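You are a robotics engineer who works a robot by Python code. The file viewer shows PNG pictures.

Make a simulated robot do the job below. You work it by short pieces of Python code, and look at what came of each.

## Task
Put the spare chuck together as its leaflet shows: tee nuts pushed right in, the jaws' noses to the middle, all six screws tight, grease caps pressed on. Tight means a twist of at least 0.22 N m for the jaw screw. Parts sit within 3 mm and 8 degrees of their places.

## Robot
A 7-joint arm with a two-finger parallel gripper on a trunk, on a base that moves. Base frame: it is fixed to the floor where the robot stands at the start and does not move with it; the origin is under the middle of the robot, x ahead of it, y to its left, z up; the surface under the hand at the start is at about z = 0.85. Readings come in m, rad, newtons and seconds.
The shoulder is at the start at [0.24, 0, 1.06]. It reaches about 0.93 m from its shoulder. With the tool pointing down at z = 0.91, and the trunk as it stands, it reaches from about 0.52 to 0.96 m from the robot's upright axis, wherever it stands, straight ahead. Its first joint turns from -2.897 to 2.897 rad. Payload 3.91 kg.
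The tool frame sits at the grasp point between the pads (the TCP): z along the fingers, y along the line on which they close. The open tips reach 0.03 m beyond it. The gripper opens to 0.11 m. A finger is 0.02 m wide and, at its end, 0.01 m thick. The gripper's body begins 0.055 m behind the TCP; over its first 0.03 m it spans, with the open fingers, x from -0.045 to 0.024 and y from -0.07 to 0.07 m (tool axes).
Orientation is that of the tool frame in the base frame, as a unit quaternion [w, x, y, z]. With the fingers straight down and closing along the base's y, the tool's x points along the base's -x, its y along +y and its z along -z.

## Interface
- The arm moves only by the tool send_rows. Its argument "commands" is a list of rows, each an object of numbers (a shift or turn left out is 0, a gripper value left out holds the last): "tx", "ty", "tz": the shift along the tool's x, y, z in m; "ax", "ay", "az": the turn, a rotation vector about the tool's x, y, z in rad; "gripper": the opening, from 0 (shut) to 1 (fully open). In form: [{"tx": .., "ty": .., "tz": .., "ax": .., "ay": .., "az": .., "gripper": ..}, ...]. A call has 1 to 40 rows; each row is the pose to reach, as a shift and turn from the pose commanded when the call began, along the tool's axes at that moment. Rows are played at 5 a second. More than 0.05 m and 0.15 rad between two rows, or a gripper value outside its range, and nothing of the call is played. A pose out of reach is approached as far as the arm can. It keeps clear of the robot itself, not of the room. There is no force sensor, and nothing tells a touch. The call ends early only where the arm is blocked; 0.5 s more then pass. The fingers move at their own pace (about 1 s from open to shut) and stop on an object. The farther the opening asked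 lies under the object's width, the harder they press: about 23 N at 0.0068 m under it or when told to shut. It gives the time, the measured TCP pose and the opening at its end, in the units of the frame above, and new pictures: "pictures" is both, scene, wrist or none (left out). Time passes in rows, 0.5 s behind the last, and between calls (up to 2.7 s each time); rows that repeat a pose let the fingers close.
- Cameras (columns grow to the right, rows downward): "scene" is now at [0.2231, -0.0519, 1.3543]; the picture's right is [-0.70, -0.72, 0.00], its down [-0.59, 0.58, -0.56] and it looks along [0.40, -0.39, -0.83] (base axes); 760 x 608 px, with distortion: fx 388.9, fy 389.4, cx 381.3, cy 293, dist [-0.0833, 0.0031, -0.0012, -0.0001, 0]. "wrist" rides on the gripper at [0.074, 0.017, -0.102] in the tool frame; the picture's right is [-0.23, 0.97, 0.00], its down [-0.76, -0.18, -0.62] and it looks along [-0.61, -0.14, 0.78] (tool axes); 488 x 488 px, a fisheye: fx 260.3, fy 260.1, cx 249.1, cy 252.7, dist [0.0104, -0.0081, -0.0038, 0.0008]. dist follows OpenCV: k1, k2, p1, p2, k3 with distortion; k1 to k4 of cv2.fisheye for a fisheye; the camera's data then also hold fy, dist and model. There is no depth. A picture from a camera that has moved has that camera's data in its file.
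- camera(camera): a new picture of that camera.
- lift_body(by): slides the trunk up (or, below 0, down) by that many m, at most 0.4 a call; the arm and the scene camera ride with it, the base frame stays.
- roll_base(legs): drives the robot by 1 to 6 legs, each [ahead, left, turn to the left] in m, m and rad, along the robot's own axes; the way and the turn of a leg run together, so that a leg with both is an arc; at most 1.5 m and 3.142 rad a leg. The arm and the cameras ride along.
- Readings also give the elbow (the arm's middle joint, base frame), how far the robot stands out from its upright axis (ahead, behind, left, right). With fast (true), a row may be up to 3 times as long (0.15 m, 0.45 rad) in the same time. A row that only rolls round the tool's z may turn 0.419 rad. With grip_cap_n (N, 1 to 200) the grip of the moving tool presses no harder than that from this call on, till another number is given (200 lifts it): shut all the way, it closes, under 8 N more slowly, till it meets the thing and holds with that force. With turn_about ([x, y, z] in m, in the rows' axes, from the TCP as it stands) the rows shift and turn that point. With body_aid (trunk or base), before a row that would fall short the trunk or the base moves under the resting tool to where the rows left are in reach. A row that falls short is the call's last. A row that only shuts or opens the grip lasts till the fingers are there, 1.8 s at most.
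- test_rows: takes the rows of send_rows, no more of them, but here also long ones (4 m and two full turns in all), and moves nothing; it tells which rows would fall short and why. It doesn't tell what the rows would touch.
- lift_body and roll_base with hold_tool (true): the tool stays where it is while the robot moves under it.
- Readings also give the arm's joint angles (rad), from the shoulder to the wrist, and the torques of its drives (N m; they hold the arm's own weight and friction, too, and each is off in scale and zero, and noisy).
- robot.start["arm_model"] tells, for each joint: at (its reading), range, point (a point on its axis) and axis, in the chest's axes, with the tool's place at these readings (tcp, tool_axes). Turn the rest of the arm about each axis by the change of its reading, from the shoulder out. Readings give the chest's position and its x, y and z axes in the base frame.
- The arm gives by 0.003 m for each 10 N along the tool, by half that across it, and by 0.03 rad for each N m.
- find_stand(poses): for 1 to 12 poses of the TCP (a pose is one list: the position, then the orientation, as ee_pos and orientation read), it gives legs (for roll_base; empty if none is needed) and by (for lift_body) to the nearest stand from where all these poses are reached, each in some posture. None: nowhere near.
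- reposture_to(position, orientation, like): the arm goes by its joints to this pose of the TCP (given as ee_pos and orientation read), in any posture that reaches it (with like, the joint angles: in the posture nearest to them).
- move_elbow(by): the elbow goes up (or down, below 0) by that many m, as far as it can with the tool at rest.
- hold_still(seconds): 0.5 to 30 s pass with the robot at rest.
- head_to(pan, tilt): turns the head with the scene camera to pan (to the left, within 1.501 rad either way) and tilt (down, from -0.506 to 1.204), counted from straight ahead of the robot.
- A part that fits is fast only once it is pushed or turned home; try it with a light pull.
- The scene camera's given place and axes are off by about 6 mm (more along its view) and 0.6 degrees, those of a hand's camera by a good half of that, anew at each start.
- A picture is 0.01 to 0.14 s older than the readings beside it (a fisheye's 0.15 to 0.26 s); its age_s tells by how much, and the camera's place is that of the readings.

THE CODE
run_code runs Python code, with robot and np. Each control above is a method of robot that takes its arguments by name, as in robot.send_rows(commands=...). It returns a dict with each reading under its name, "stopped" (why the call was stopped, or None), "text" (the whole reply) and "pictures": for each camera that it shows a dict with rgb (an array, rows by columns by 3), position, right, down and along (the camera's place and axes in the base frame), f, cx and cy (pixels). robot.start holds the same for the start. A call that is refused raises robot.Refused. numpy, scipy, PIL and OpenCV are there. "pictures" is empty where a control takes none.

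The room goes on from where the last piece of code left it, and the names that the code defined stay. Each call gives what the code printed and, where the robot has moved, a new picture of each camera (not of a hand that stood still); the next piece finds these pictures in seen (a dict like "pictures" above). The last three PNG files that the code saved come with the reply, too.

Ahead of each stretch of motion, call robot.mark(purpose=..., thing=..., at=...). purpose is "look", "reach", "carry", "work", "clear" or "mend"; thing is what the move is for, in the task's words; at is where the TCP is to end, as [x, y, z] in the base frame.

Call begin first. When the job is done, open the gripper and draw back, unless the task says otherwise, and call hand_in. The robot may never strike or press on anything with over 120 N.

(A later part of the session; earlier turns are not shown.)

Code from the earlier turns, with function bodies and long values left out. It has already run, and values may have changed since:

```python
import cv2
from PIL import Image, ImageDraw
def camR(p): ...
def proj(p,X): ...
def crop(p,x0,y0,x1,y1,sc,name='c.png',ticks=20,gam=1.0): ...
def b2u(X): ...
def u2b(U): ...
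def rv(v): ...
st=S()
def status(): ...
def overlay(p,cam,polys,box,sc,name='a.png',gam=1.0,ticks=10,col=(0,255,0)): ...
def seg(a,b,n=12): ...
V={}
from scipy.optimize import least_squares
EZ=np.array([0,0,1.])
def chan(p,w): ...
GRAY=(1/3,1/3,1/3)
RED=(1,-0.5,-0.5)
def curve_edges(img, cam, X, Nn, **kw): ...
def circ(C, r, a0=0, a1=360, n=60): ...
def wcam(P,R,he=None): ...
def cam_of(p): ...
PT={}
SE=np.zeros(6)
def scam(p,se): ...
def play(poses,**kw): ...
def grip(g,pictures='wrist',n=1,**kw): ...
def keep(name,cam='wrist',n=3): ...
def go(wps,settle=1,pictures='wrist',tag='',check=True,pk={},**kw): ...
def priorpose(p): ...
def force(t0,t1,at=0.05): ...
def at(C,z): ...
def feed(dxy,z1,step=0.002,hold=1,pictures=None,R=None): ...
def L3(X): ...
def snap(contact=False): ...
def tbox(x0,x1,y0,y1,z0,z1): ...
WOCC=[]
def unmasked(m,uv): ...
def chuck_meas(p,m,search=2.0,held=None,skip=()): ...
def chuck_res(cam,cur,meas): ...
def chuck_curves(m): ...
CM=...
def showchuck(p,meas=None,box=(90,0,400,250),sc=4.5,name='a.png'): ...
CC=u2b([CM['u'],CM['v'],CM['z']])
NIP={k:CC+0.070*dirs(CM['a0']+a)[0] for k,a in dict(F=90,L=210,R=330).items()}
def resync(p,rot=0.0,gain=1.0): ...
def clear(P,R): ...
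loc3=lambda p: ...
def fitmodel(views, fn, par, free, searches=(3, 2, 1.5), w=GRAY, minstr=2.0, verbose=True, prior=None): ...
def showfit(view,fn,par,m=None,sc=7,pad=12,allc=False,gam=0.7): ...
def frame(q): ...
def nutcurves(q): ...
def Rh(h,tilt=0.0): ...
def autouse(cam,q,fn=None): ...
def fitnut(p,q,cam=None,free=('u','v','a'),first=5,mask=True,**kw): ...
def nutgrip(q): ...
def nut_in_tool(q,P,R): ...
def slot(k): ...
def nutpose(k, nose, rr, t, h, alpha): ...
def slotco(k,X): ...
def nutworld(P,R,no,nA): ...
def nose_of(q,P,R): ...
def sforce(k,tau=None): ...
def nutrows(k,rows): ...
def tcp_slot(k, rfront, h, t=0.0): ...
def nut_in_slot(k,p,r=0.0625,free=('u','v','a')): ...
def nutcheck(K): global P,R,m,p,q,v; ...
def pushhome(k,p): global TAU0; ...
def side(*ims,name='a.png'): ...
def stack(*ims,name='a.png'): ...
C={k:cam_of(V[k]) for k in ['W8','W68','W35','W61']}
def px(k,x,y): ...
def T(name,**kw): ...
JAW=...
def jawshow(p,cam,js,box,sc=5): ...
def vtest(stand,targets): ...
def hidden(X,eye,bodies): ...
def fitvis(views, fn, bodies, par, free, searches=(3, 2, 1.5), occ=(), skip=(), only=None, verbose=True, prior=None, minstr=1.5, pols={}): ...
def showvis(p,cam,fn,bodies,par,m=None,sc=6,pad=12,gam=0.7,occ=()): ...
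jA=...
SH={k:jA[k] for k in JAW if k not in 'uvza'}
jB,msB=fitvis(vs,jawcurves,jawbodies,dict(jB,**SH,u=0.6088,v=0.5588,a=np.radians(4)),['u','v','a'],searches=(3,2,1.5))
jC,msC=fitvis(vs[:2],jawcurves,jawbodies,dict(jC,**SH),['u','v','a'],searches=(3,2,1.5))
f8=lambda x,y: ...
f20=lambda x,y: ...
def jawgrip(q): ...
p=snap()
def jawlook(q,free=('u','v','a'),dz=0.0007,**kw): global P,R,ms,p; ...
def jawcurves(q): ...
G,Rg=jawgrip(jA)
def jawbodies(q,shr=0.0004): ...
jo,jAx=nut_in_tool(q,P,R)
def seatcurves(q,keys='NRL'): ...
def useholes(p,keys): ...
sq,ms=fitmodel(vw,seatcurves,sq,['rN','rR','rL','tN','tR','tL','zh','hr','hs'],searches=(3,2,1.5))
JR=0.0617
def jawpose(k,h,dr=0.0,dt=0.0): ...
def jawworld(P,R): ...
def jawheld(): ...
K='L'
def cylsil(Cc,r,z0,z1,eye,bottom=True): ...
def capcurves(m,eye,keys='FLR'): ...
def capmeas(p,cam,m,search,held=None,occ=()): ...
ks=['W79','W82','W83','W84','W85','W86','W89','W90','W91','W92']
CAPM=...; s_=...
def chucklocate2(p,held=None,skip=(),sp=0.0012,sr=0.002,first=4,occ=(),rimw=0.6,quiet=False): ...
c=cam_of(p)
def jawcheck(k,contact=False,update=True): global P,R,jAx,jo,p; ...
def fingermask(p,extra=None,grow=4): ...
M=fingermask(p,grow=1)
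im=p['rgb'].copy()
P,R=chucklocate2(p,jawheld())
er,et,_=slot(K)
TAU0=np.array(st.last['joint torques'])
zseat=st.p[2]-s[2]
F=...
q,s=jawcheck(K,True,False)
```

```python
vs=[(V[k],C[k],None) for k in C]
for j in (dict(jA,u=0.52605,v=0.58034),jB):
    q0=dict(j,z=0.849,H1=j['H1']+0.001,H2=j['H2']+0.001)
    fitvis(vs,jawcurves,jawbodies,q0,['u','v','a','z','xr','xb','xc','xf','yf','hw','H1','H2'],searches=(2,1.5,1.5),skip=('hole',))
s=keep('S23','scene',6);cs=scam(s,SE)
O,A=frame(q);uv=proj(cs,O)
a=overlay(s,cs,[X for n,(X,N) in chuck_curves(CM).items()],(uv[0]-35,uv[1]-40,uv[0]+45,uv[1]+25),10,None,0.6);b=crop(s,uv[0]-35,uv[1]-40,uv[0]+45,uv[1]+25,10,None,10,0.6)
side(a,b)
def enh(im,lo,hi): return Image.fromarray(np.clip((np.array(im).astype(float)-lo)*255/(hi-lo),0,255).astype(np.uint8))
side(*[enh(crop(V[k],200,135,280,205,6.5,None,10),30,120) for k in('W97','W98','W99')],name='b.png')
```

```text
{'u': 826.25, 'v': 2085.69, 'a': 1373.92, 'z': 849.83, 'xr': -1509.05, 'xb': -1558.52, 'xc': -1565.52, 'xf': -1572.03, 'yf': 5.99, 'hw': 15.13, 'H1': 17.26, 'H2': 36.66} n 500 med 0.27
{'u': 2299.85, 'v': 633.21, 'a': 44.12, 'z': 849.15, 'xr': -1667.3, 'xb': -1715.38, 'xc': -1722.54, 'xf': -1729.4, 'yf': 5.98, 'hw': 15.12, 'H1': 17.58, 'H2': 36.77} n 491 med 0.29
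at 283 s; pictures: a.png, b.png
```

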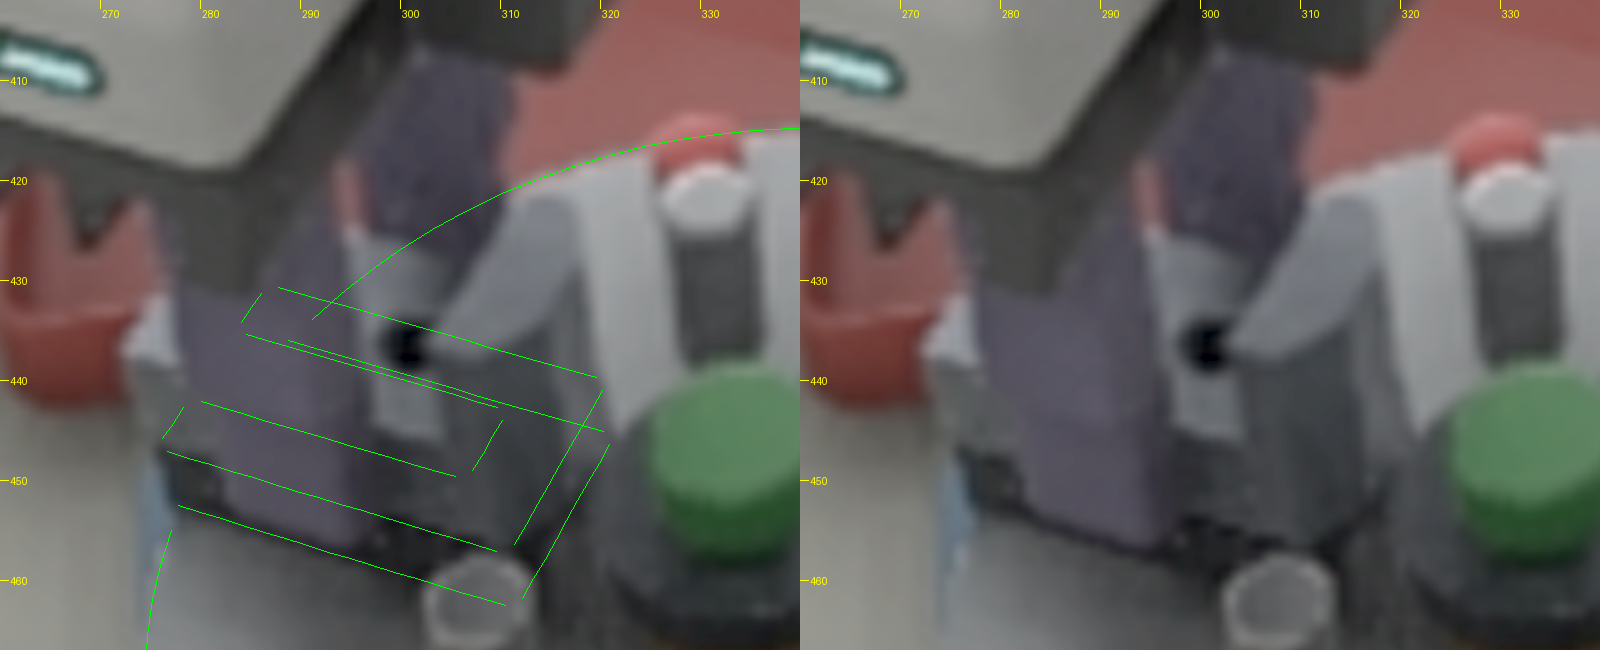

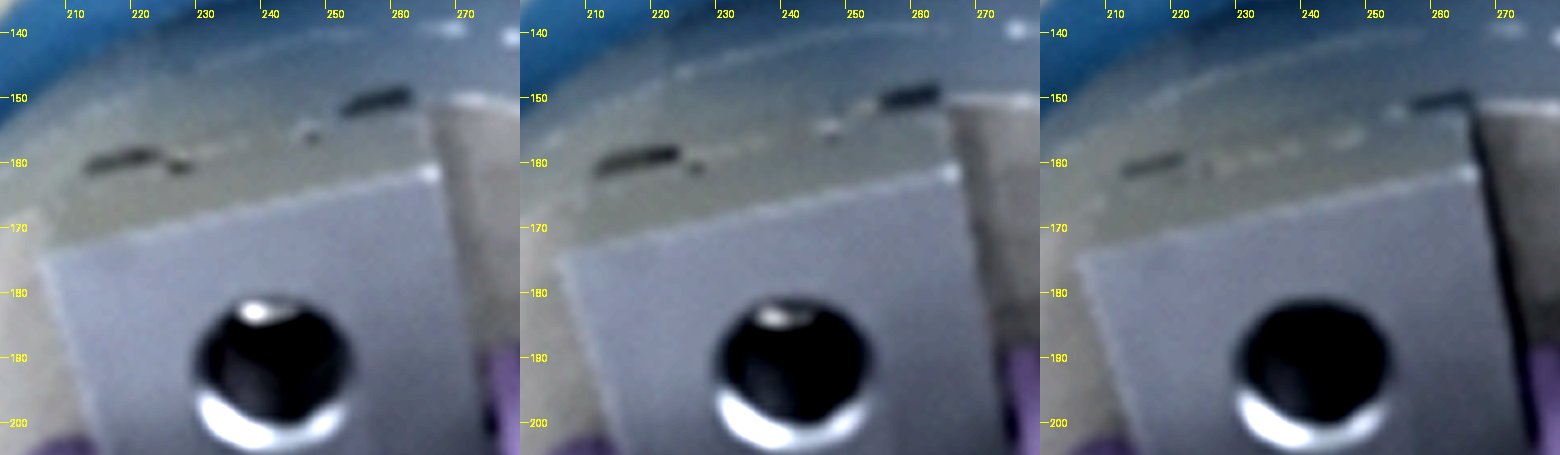

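```python
JQ={'L':dict(q)};JH=0.0022
def jawrelease(nextq):
    global G,Rg
    robot.mark(purpose="clear",thing="jaw",at=L3(at(st.p,1.03)))
    z=st.p[2]+0.0030;play([(at(st.p,z),st.R,None),(at(st.p,z),st.R,0.38)],pictures=None)
    G,Rg=jawgrip(nextq);robot.mark(purpose="reach",thing="jaw",at=L3(G))
    go([(at(st.p,z+0.025),None,None,0.02),(at(st.p,1.04),None,None),(at(G,1.04),Rg,0.38),(at(G,0.915),Rg,0.38,0.025)],settle=3,blend=0.04);status()
jawrelease(jB)
q=jawlook(jB);print((q['u']-jB['u'])*1e3,(q['v']-jB['v'])*1e3,np.degrees(q['a']-jB['a']))
```

```text
t 290.1 stopped None | uvz [0.6043 0.5577 0.9147] err mm [-1.  -0.4 -0.3] rot mrad [1.8 0.9 2. ] w 0.0417 
 q [-0.22   1.688  1.52   1.597  1.45   1.618  0.133] base [-0.3044, -0.1305, -0.729] chest z 1.0557 elbow [0.2587 0.4562 1.0989]
{'u': 608.69, 'v': 558.45, 'a': 49.21} n 167 med 0.30
0.3382348387331868 0.02607291279732582 -0.0742661475047945
at 290 s; pictures: scene, wrist, a.png
```

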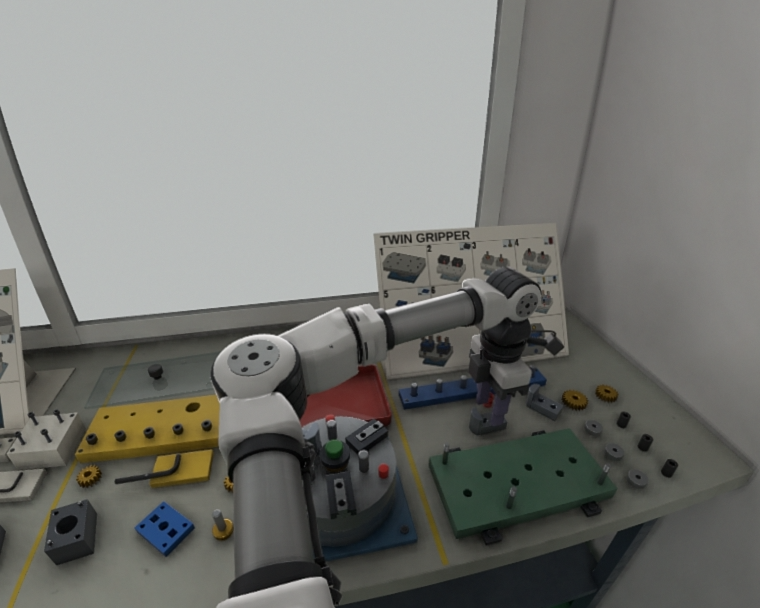

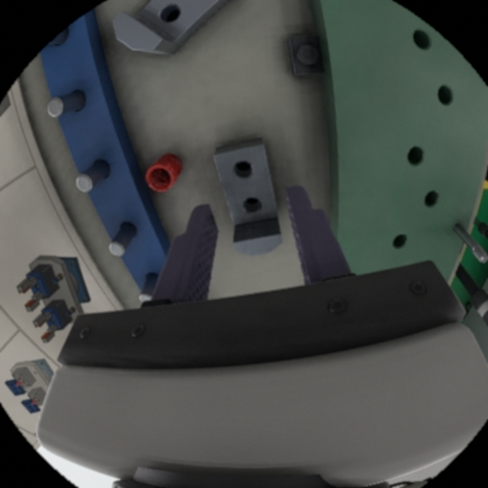

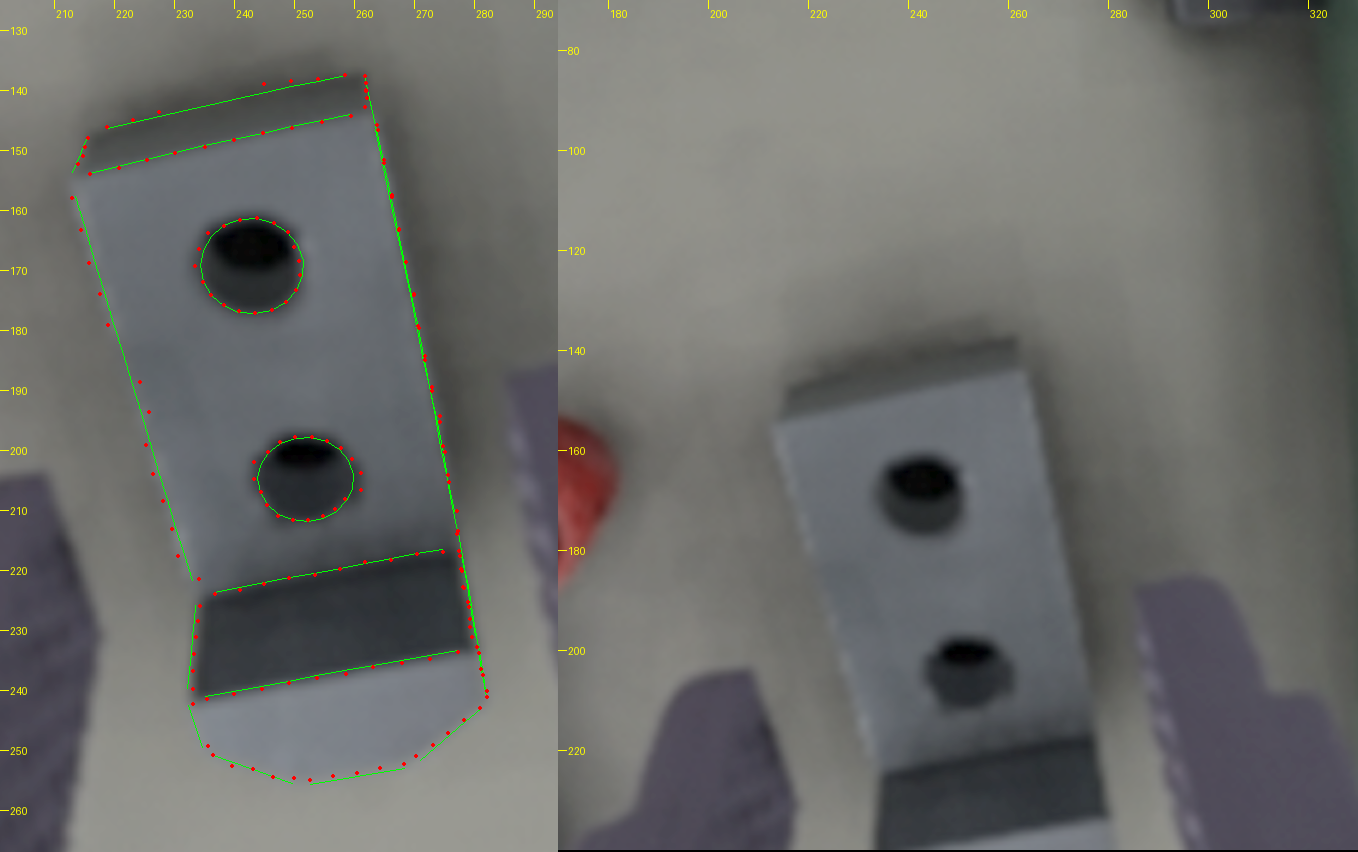

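```python
WOCC+= [b for b in jawbodies(JQ['L'],-0.001)]
def jawfetch(q,k):
    global G,Rg,jo,jAx,K
    K=k;resync(p,0.7);G,Rg=jawgrip(q)
    go([(at(G,0.900),Rg,0.38,0.01),(G,Rg,0.38,0.008)],settle=0,acc=0.008,pictures=None,check=False)
    grip(0.0,n=2);print(st.w)
    q=jawlook(q);jo,jAx=nut_in_tool(q,P,R);print(jo*1e3,jAx)
    if abs(st.w-0.0297)>0.001: raise RuntimeError('odd width')
    resync(p,0.5);Ph,Rj=jawpose(K,JH+0.009)
    robot.mark(purpose="carry",thing="jaw",at=L3(jawpose(K,JH)[0]))
    go([(st.p+[0,0,0.02],None,None,0.015),(at(st.p,1.045),None,None),(at(Ph,1.045),Rj,None),(Ph,Rj,None,0.015)],settle=3,blend=0.035);status()
    return jawcheck(K)
jB=q;q,s=jawfetch(jB,'R')
```

```text
0.0301
{'u': 609.48, 'v': 557.56, 'a': 60.21} n 105 med 0.21
[ 5.625   0.3519 34.4537] [[ 0.9999 -0.0134 -0.0005]
 [-0.0134 -0.9999  0.0008]
 [-0.0005 -0.0008 -1.    ]]
t 296.4 stopped None | uvz [0.38   0.5086 0.9847] err mm [-0.2 -0.8  0.8] rot mrad [-1.6  3.7 -2.4] w 0.0301 
 q [-0.873  1.799  1.333  2.04   1.257  1.67  -0.152] base [-0.3044, -0.1305, -0.729] chest z 1.0531 elbow [0.0575 0.3525 1.1422]
chuck W102 n 38 43 med 0.28 0.10 uvz [0.3796 0.5087 0.9833] d [ 0.6 -0.3 -1.1 -0.2 -0.8  1.2]
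{'u': 384.63, 'v': 511.21, 'a': 515.22} n 87 med 0.26
  in tool [ 5.6177  0.2144 34.4533]
  jaw off its seat (r,t,h) mm [ 0.5459  0.348  10.5639] angle -0.71 pitch 0.10 roll -0.10
at 296 s; pictures: scene, wrist, a.png
```

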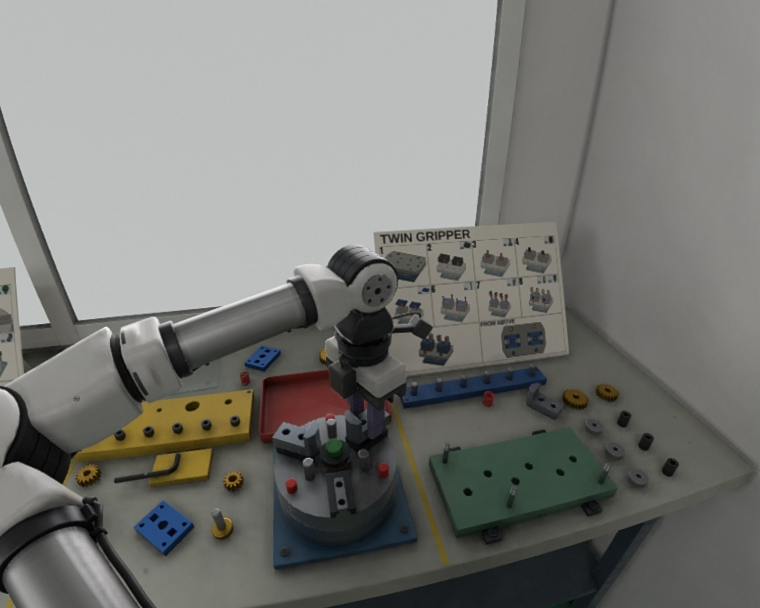

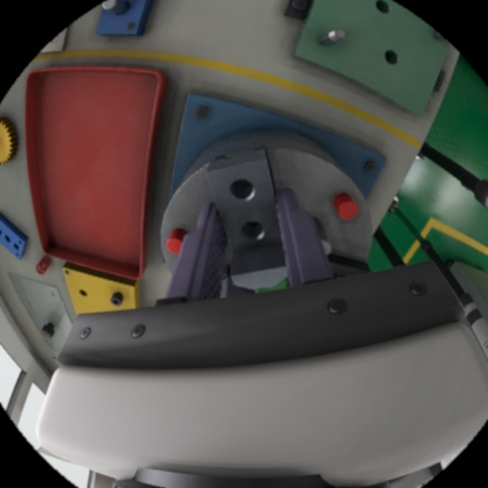

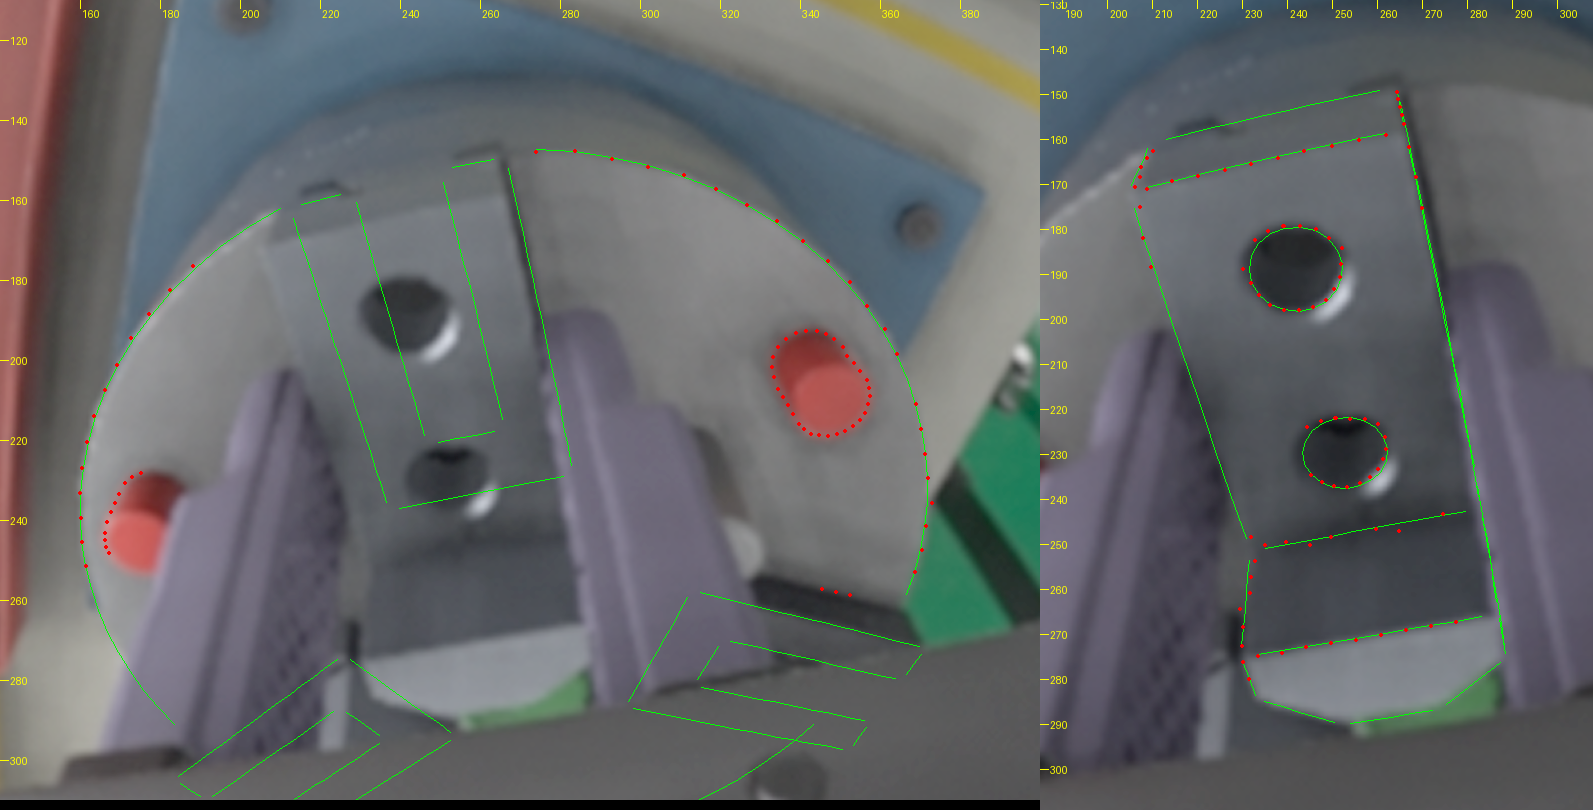

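```python
s=keep('S24','scene',8);cs=scam(s,SE)
def scenefit(s,hide=(),skip=(),first=3,mask=None):
    # scene camera located on the chuck: rim, caps, near slot block
    c0=scam(s,SE);x=np.zeros(6);img=255*(np.maximum(chan(s,GRAY),0)/255)**0.8;imr=chan(s,RED);cur=chuck_curves(CM);cur.update(capcurves(CAPM,c0['position']));cur.update(seatcurves(sq))
    def cam(x): 
        c=dict(c0);c['position']=c0['position']+x[:3];c['right'],c['down'],c['along']=camR(c0)@rv(x[3:]).T;return c
    for srch in(first,1.5,1.2):
        c=cam(x);m=[]
        for n,(X,N) in cur.items():
            if any(n.startswith(k) for k in skip): continue
            ok=~hidden(X,c['position'],hide) if len(hide) else np.ones(len(X),bool)
            if mask is not None: ok&=unmasked(mask,proj(c,X))
            if ok.sum()<2: continue
            e,k2,_=curve_edges(imr if n[:3]=='cap' else img,c,X,np.broadcast_to(N,X.shape),search=srch,pol=-1 if n[:3]=='cap' else (1 if n[:4]=='hole' else 0),minstr=2.5);ok&=k2
            if ok.any(): m.append((n,np.where(ok)[0],e[ok]))
        def f(x):
            r=chuck_res(cam(x),cur,m);r=np.sign(r)*0.3*np.sqrt(np.log1p((r/0.3)**2));return np.r_[r/0.4,x[:3]/0.004,x[3:]/0.004]
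        x=least_squares(f,x,x_scale=1e-3).x
    c=cam(x);r=chuck_res(c,cur,m);print('scene fit n',len(r),'med %.2f'%np.median(np.abs(r)),np.round(x*1e3,1));s['fit']=c;s['meas']=m;return c
handbox=P+tbox(-0.06,0.1,-0.07,0.07,-0.25,-0.05)@R.T;fing=P+tbox(-0.04,0.04,-0.035,0.035,-0.06,0.036)@R.T
hide=WOCC+[handbox,fing]
cs=scenefit(s,hide,skip=('L','R','holeL','holeR','Nb','Nl','No','Ne'))
jl=dict(JQ['L']);jl.update(b=0,c=0)
def jawslot(k,q):
    er,et,ang=slot(k);U=b2u(CC+q['r']*er+q['t']*et+q['h']*EZ);return dict(q,u=U[0],v=U[1],z=U[2],a=np.radians(ang)+q['da'],b=0,c=0)
q0=dict(jl,r=0.061,t=0.0,h=0.013,da=0.0)
for free in(['r','h'],['r','t','h','da']):
    q1,ms=fitvis([(s,cs,None)],lambda q:jawcurves(jawslot('L',q)),lambda q:jawbodies(jawslot('L',q)),q0,free,searches=(1.5,1.2,1.0),occ=[handbox,fing]+WOCC[:8])
a=showvis(s,cs,jawcurves,jawbodies,jawslot('L',q1),ms[0],sc=12)
uv=proj(cs,CC);b=overlay(s,cs,[X for n,(X,N) in chuck_curves(CM).items()],(uv[0]-70,uv[1]-55,uv[0]+70,uv[1]+60),6,None,0.7);d=ImageDraw.Draw(b)
for n,i,e in s['meas']:
    for z in (e-np.round([uv[0]-70,uv[1]-55]))*6: d.ellipse([z[0]-1.5,z[1]-1.5,z[0]+1.5,z[1]+1.5],fill=(255,0,0))
side(a,b)
```

```text
scene fit n 131 med 0.19 [ 1.8 -1.7  0.5  1.5  2.7 -0.5]
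{'r': 60.83, 'h': 13.9} n 151 med 0.26
{'r': 57.96, 't': 4.12, 'h': 19.42, 'da': 2.02} n 153 med 0.24
at 296 s; pictures: a.png
```

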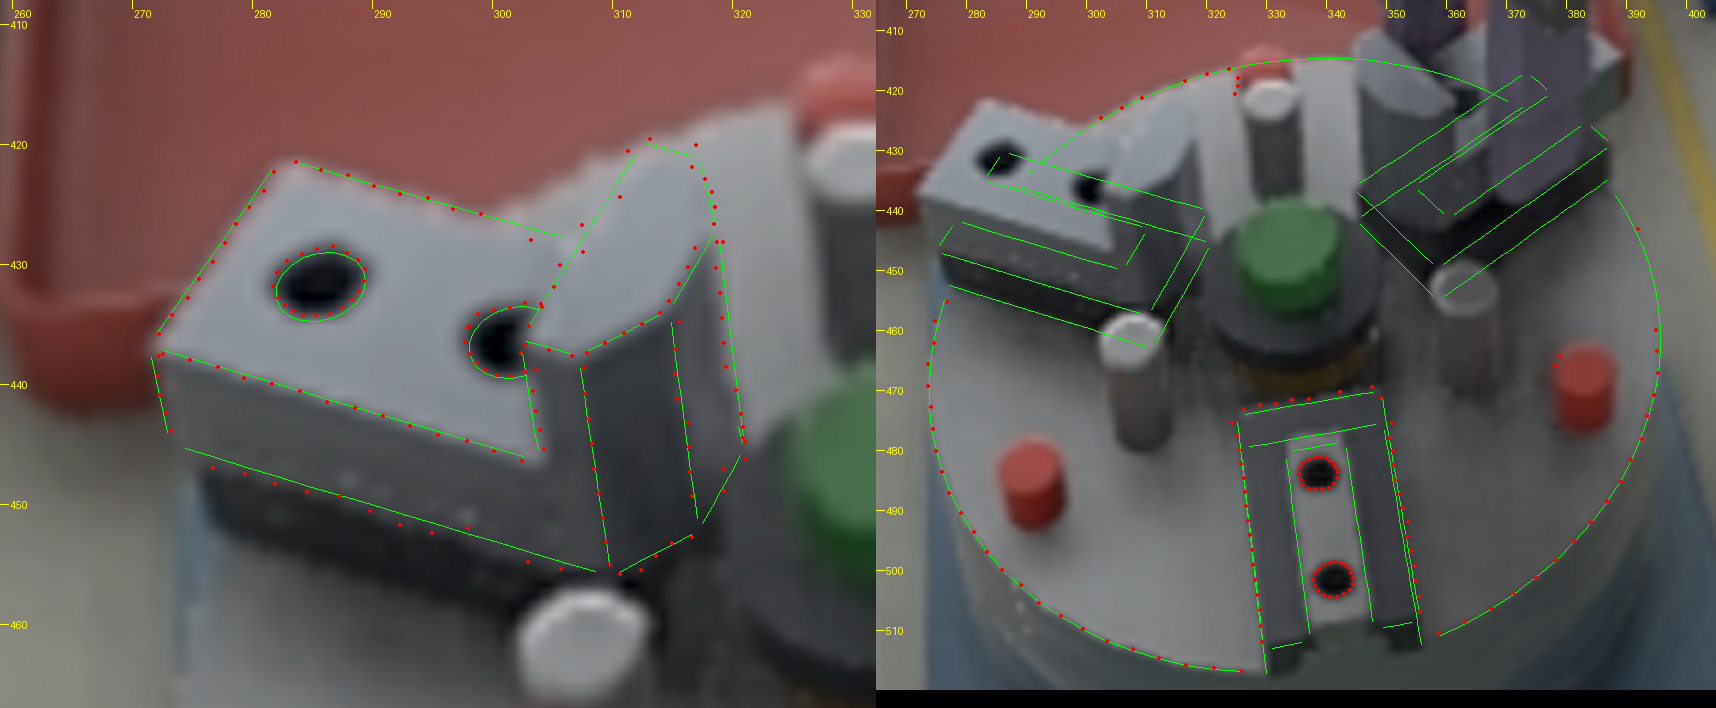

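```python
def inhand(pv,o,A,free=('u','v','a','z')):
    P_,R_=pv['pose'];q=dict(JAW,**SH,**{k:v for k,v in nutworld(P_,R_,o,A).items() if k in 'uvzabc'})
    q,ms=fitvis([(pv,cam_of(pv),fingermask(pv,grow=2))],jawcurves,jawbodies,q,list(free),searches=(2,1.5,1.5),skip=('rearb','bot'),verbose=False);return nut_in_tool(q,P_,R_)
for k in('W96','W97','W98','W99'): print(k,inhand(V[k],np.array([0.0049,0.0003,0.0332]),np.diag([1.,-1,-1]))[0]*1e3)
for k in('W101','W102'): print(k,inhand(V[k],jo,jAx)[0]*1e3)
```

```text
W96 [ 4.911   0.3607 33.2399]
W97 [ 4.6743  0.3275 33.4875]
W98 [ 4.712   0.3699 33.5094]
W99 [ 4.7282  0.3874 33.4914]
W101 [ 5.3792  0.3053 34.825 ]
W102 [ 5.5566  0.1959 34.5679]
at 296 s; pictures: none, as the robot has not moved
```

```python
def jawseat(k,dr=0.0002):
    global TAU0
    print(resync(p,0.8,0.8)*1e3);TAU0=np.array(st.last['joint torques'])
    play([(*jawpose(k,JH+h,dr),None) for h in(0.007,0.0052,0.0035,0.0018,0.001,0.001)],pictures=None);F=force(TAU0,st.last['joint torques']);print('F',F,'z err',(st.mp[2]-st.p[2])*1e3)
    if F[2]<4.5: F=feed(None,jawpose(k,JH-0.0022)[0][2],step=0.0017,hold=3,pictures='wrist')
    return jawcheck(k,True,False)
q,s=jawseat(K)
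```

```text
[ 0.135  -0.4301 -0.5173]
F [-0.6 -0.2  1.9] z err 0.054753910889715485
feed z cmd 0.9727 read 0.9756 (err 2.9) F [ 1.2 -0.2  7.1] w 0.0301
chuck W103 n 36 45 med 0.25 0.16 uvz [0.3803 0.5083 0.9752] d [-0.2  0.  -0.6 -0.2 -1.1  1.8]
{'u': 385.32, 'v': 510.85, 'a': 539.56} n 83 med 0.33
  in tool [ 5.6452  0.3364 34.4531]
  jaw off its seat (r,t,h) mm [ 0.963  -0.3065  2.4489] angle 0.68 pitch -0.02 roll 0.12
at 299 s; pictures: scene, wrist, a.png
```

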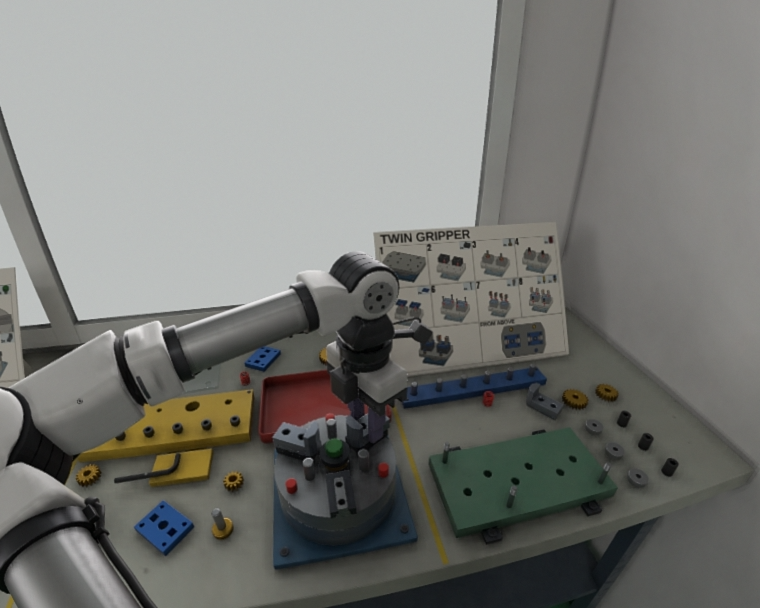

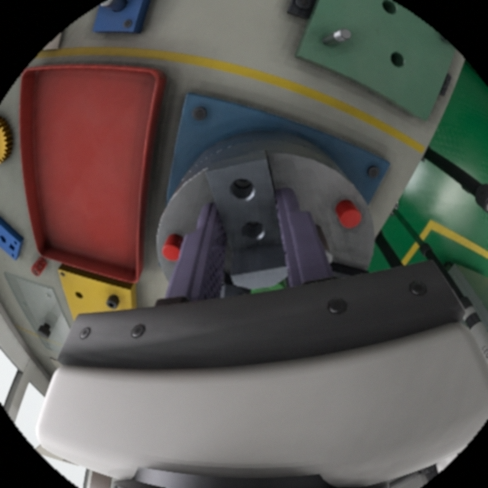

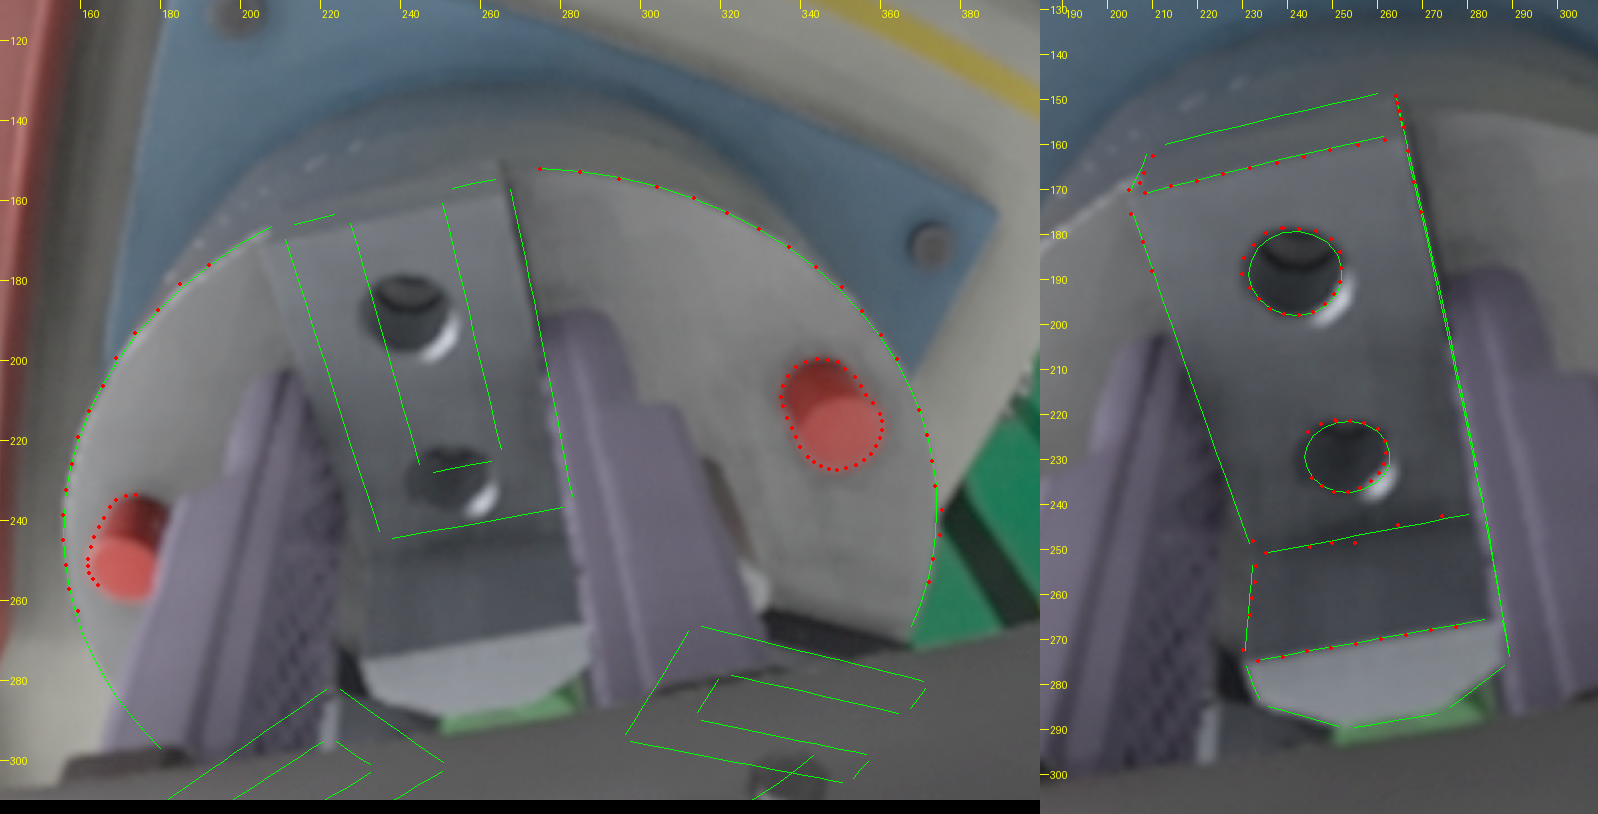

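```python
er,et,_=slot(K);Q=st.p+[0,0,0.0028]-0.0011*er+0.0002*et;Rq=rv([0,0,-np.radians(0.5)])@st.R
play([(at(st.p,Q[2]),st.R,None),(Q,Rq,None),(Q,Rq,None),(Q,Rq,None)],pictures='wrist');print(force(TAU0,st.last['joint torques']))
q,s=jawcheck(K,True,False)
```

```text
[-0.2 -0.1  0.6]
chuck W104 n 37 45 med 0.31 0.15 uvz [0.3794 0.5075 0.9752] d [ 0.8 -0.8 -0.8 -0.3 -1.1  1.6]
{'u': 384.3, 'v': 510.24, 'a': 521.14} n 85 med 0.31
  in tool [ 5.6355  0.1125 34.4535]
  jaw off its seat (r,t,h) mm [-0.2319 -0.3224  2.4559] angle -0.37 pitch -0.05 roll 0.15
at 300 s; pictures: scene, wrist, a.png
```

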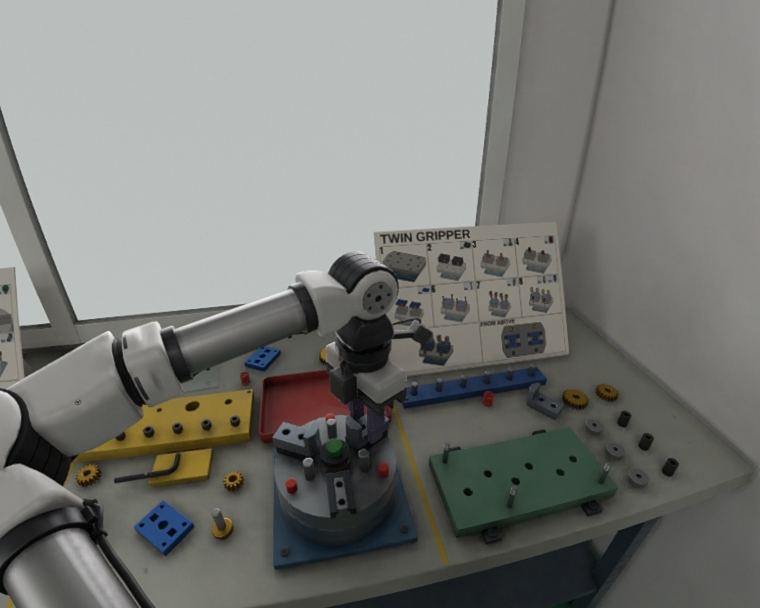

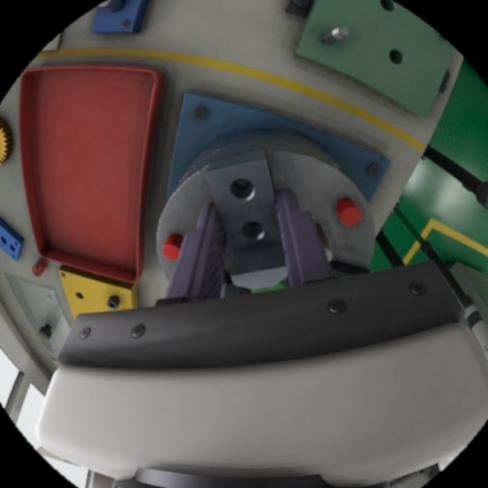

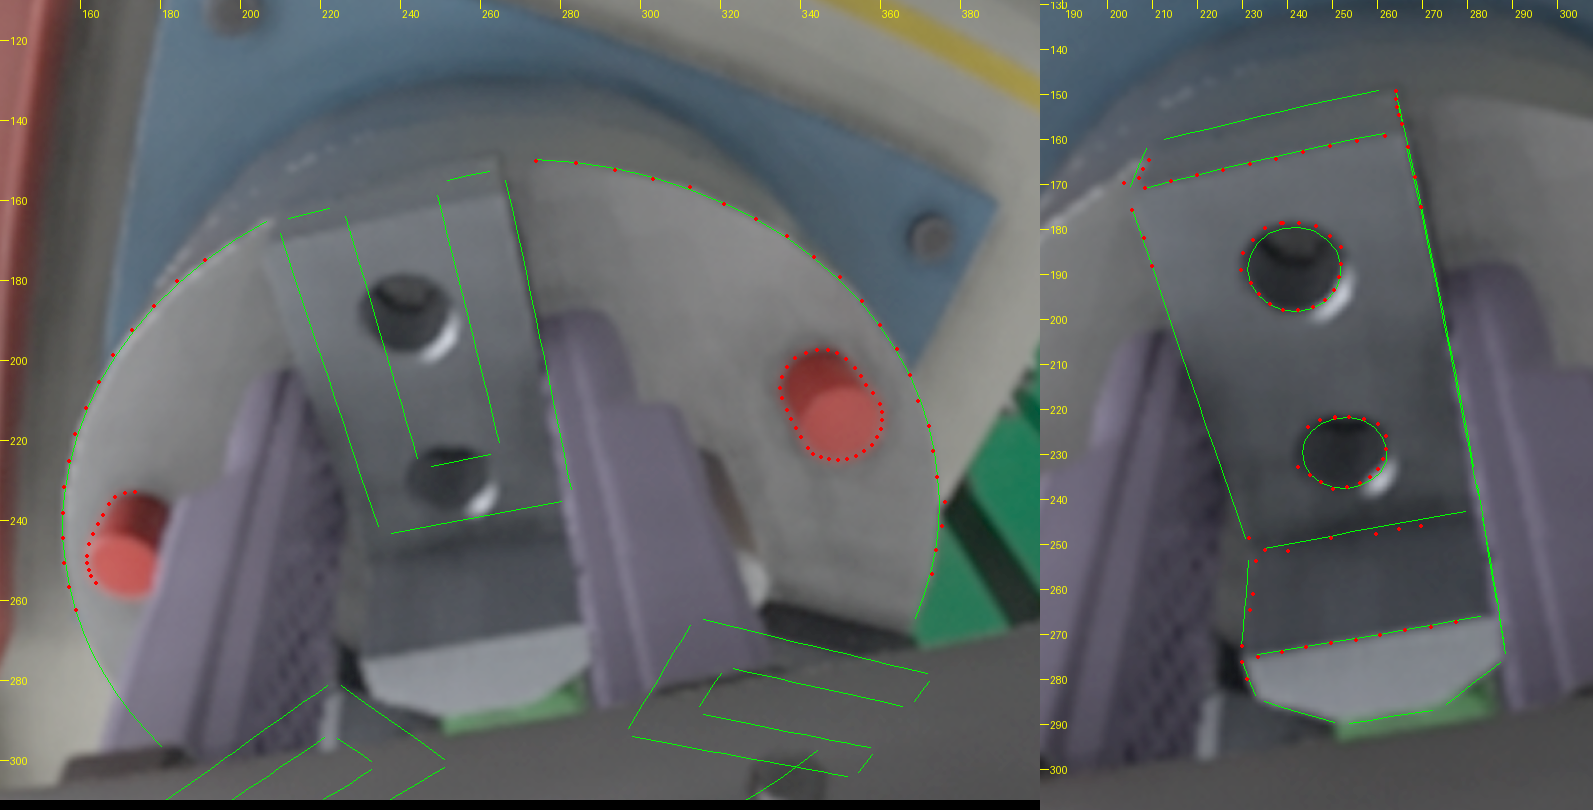

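```python
JQ['R']=dict(q);WOCC+=jawbodies(JQ['R'],-0.001)
def jawrelease(nextq,up=0.0):
    global G,Rg
    robot.mark(purpose="clear",thing="jaw",at=L3(at(st.p,1.03)))
    z=st.p[2]+up;play(([(at(st.p,z),st.R,None)] if up else [])+[(at(st.p,z),st.R,0.38)],pictures=None)
    G,Rg=jawgrip(nextq);robot.mark(purpose="reach",thing="jaw",at=L3(G))
    go([(at(st.p,z+0.025),None,None,0.02),(at(st.p,1.04),None,None),(at(G,1.02),Rg,0.38),(at(G,0.915),Rg,0.38,0.025)],settle=3,blend=0.04);status()
jawrelease(jC)
q=jawlook(jC);print((q['u']-jC['u'])*1e3,(q['v']-jC['v'])*1e3,np.degrees(q['a']-jC['a']))
```

```text
t 305.0 stopped None | uvz [0.7251 0.5734 0.916 ] err mm [-0.1  1.3  1. ] rot mrad [ 1.7 -4.1 -0.2] w 0.0418 
 q [0.145 1.681 1.543 1.169 1.484 1.641 1.22 ] base [-0.3044, -0.1305, -0.729] chest z 1.0531 elbow [0.3853 0.4476 1.0928]
{'u': 730.75, 'v': 570.88, 'a': -968.53} n 173 med 0.25
1.8980755592709064 0.6723577720453289 -0.1038816284729768
at 305 s; pictures: scene, wrist, a.png
```

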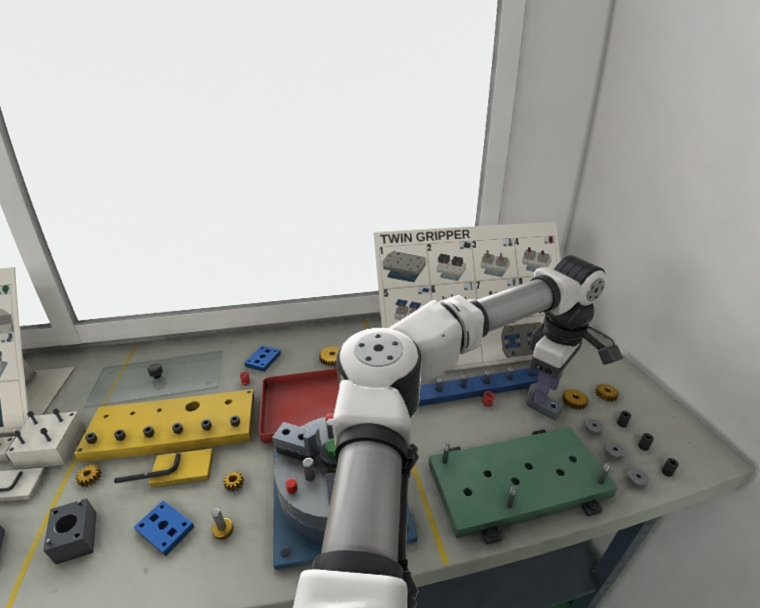

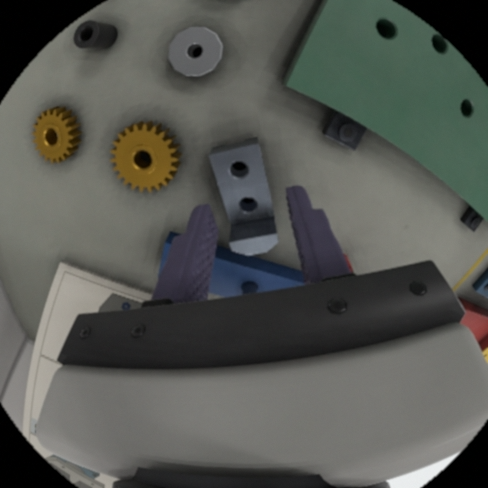

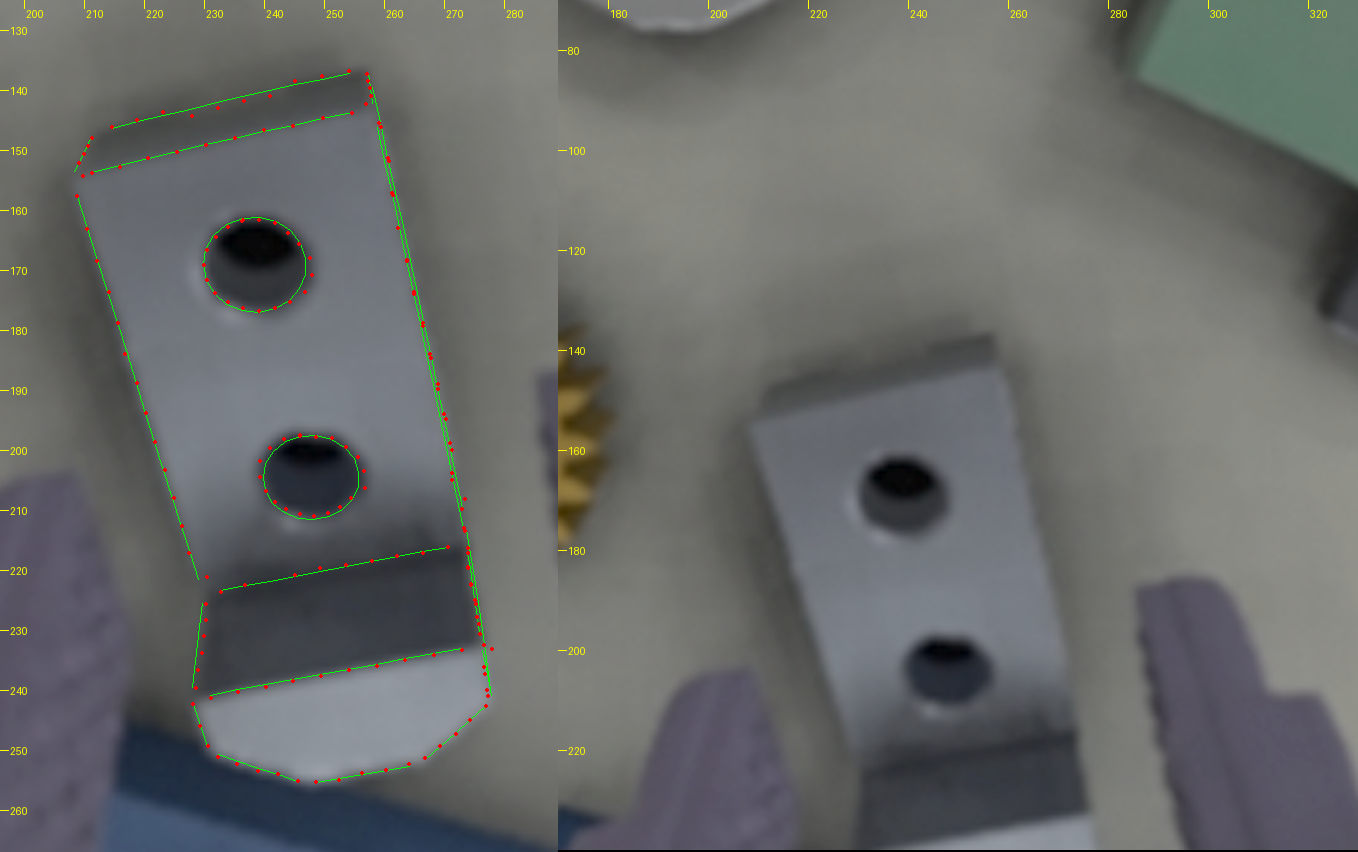

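```python
jC=q;q,s=jawfetch(jC,'N')
print(inhand(p,jo,jAx)[0]*1e3)
```

```text
0.0299
{'u': 730.7, 'v': 570.3, 'a': -955.67} n 104 med 0.29
[ 5.0976  0.3458 33.5787] [[ 0.9999 -0.0118 -0.0027]
 [-0.0118 -0.9999  0.0006]
 [-0.0027 -0.0005 -1.    ]]
t 311.9 stopped None | uvz [0.3301 0.4244 0.9831] err mm [2.2 0.2 0. ] rot mrad [-2.3  3.8  3.2] w 0.0299 
 q [-1.11   1.747  1.218  2.325  1.199  1.695  1.874] base [-0.3044, -0.1305, -0.729] chest z 1.0555 elbow [-0.001   0.2877  1.1329]
chuck W107 n 31 46 med 0.44 0.20 uvz [0.3309 0.4235 0.9834] d [ 0.2 -0.1  0.1  0.2  0.2  0.4]
{'u': 330.73, 'v': 418.49, 'a': -1579.69} n 90 med 0.32
  in tool [ 5.0887  0.2569 33.5789]
  jaw off its seat (r,t,h) mm [-0.6191 -0.5443 11.5423] angle -0.74 pitch 0.05 roll 0.16
[ 4.8396  0.1728 34.027 ]
at 312 s; pictures: scene, wrist, a.png
```

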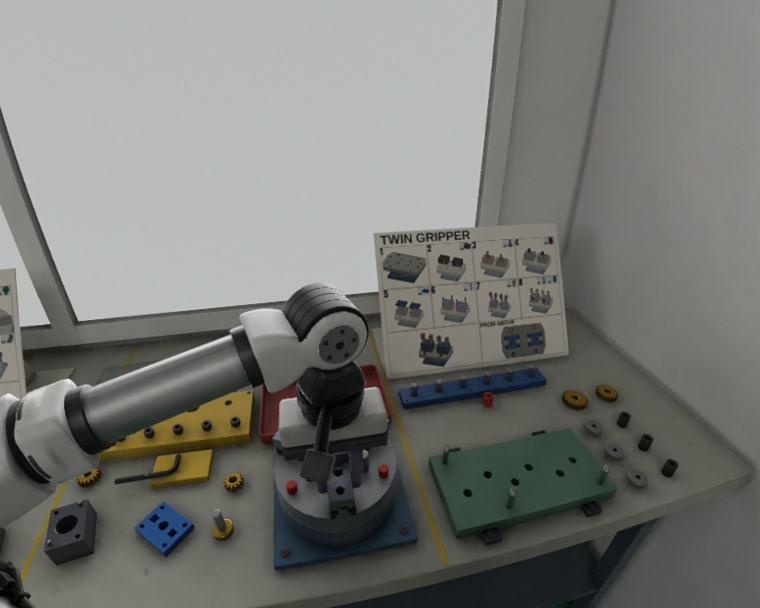

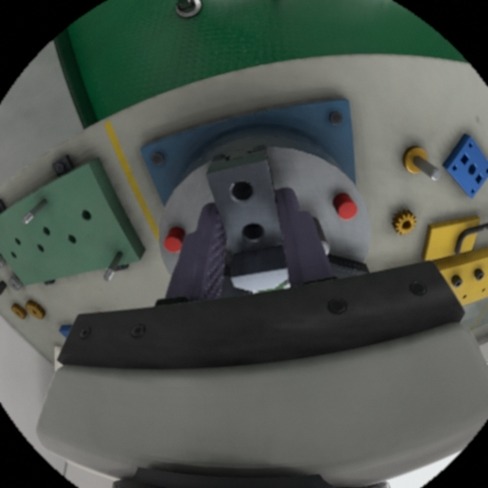

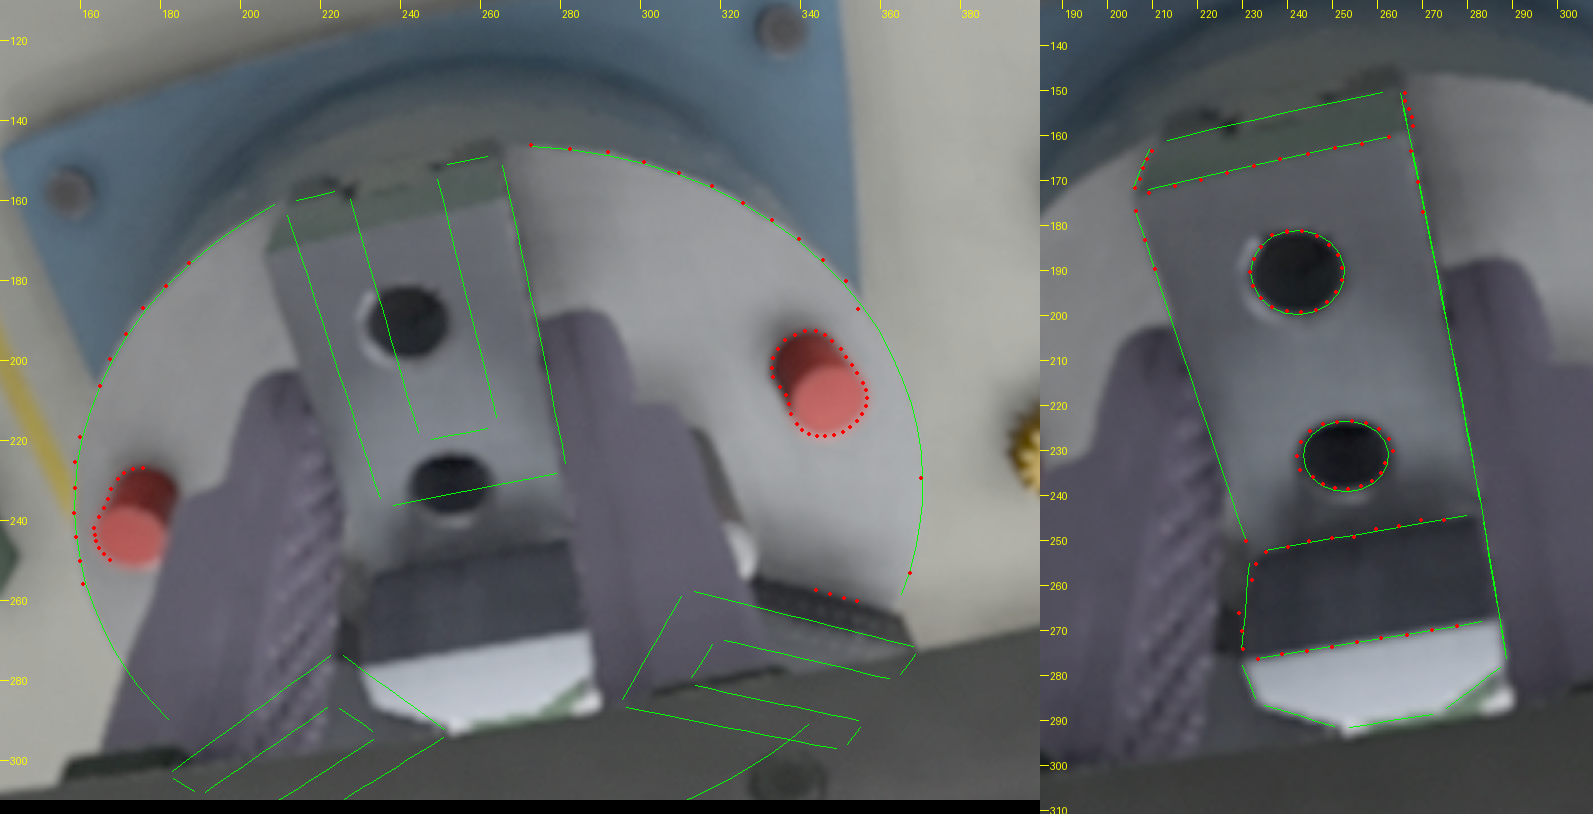

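```python
print(jAx);y=0.5*jAx[1,0]-0.0015;jAx=np.array([[1,y,0],[y,-1,0],[0,0,-1.]]);jAx[:,0]/=np.linalg.norm(jAx[:,0]);jAx[:,1]/=np.linalg.norm(jAx[:,1])
jo=np.array([0.00496,0.00025,0.0338])
q,s=jawseat(K,0.0)
```

```text
[[ 1.      0.004  -0.0027]
 [ 0.004  -1.      0.0005]
 [-0.0027 -0.0006 -1.    ]]
[0.777  0.1053 0.2715]
F [0.3 1.3 9.3] z err 2.0105607178105833
chuck W108 n 28 45 med 0.42 0.24 uvz [0.3323 0.4224 0.9778] d [-0.  -0.2 -0.1  0.6 -0.4 -0.5]
{'u': 332.09, 'v': 417.65, 'a': -1565.41} n 87 med 0.25
  in tool [ 4.8925  0.3502 33.8001]
  jaw off its seat (r,t,h) mm [0.2198 0.8144 5.6987] angle 0.08 pitch -0.26 roll 0.12
at 313 s; pictures: scene, wrist, a.png
```

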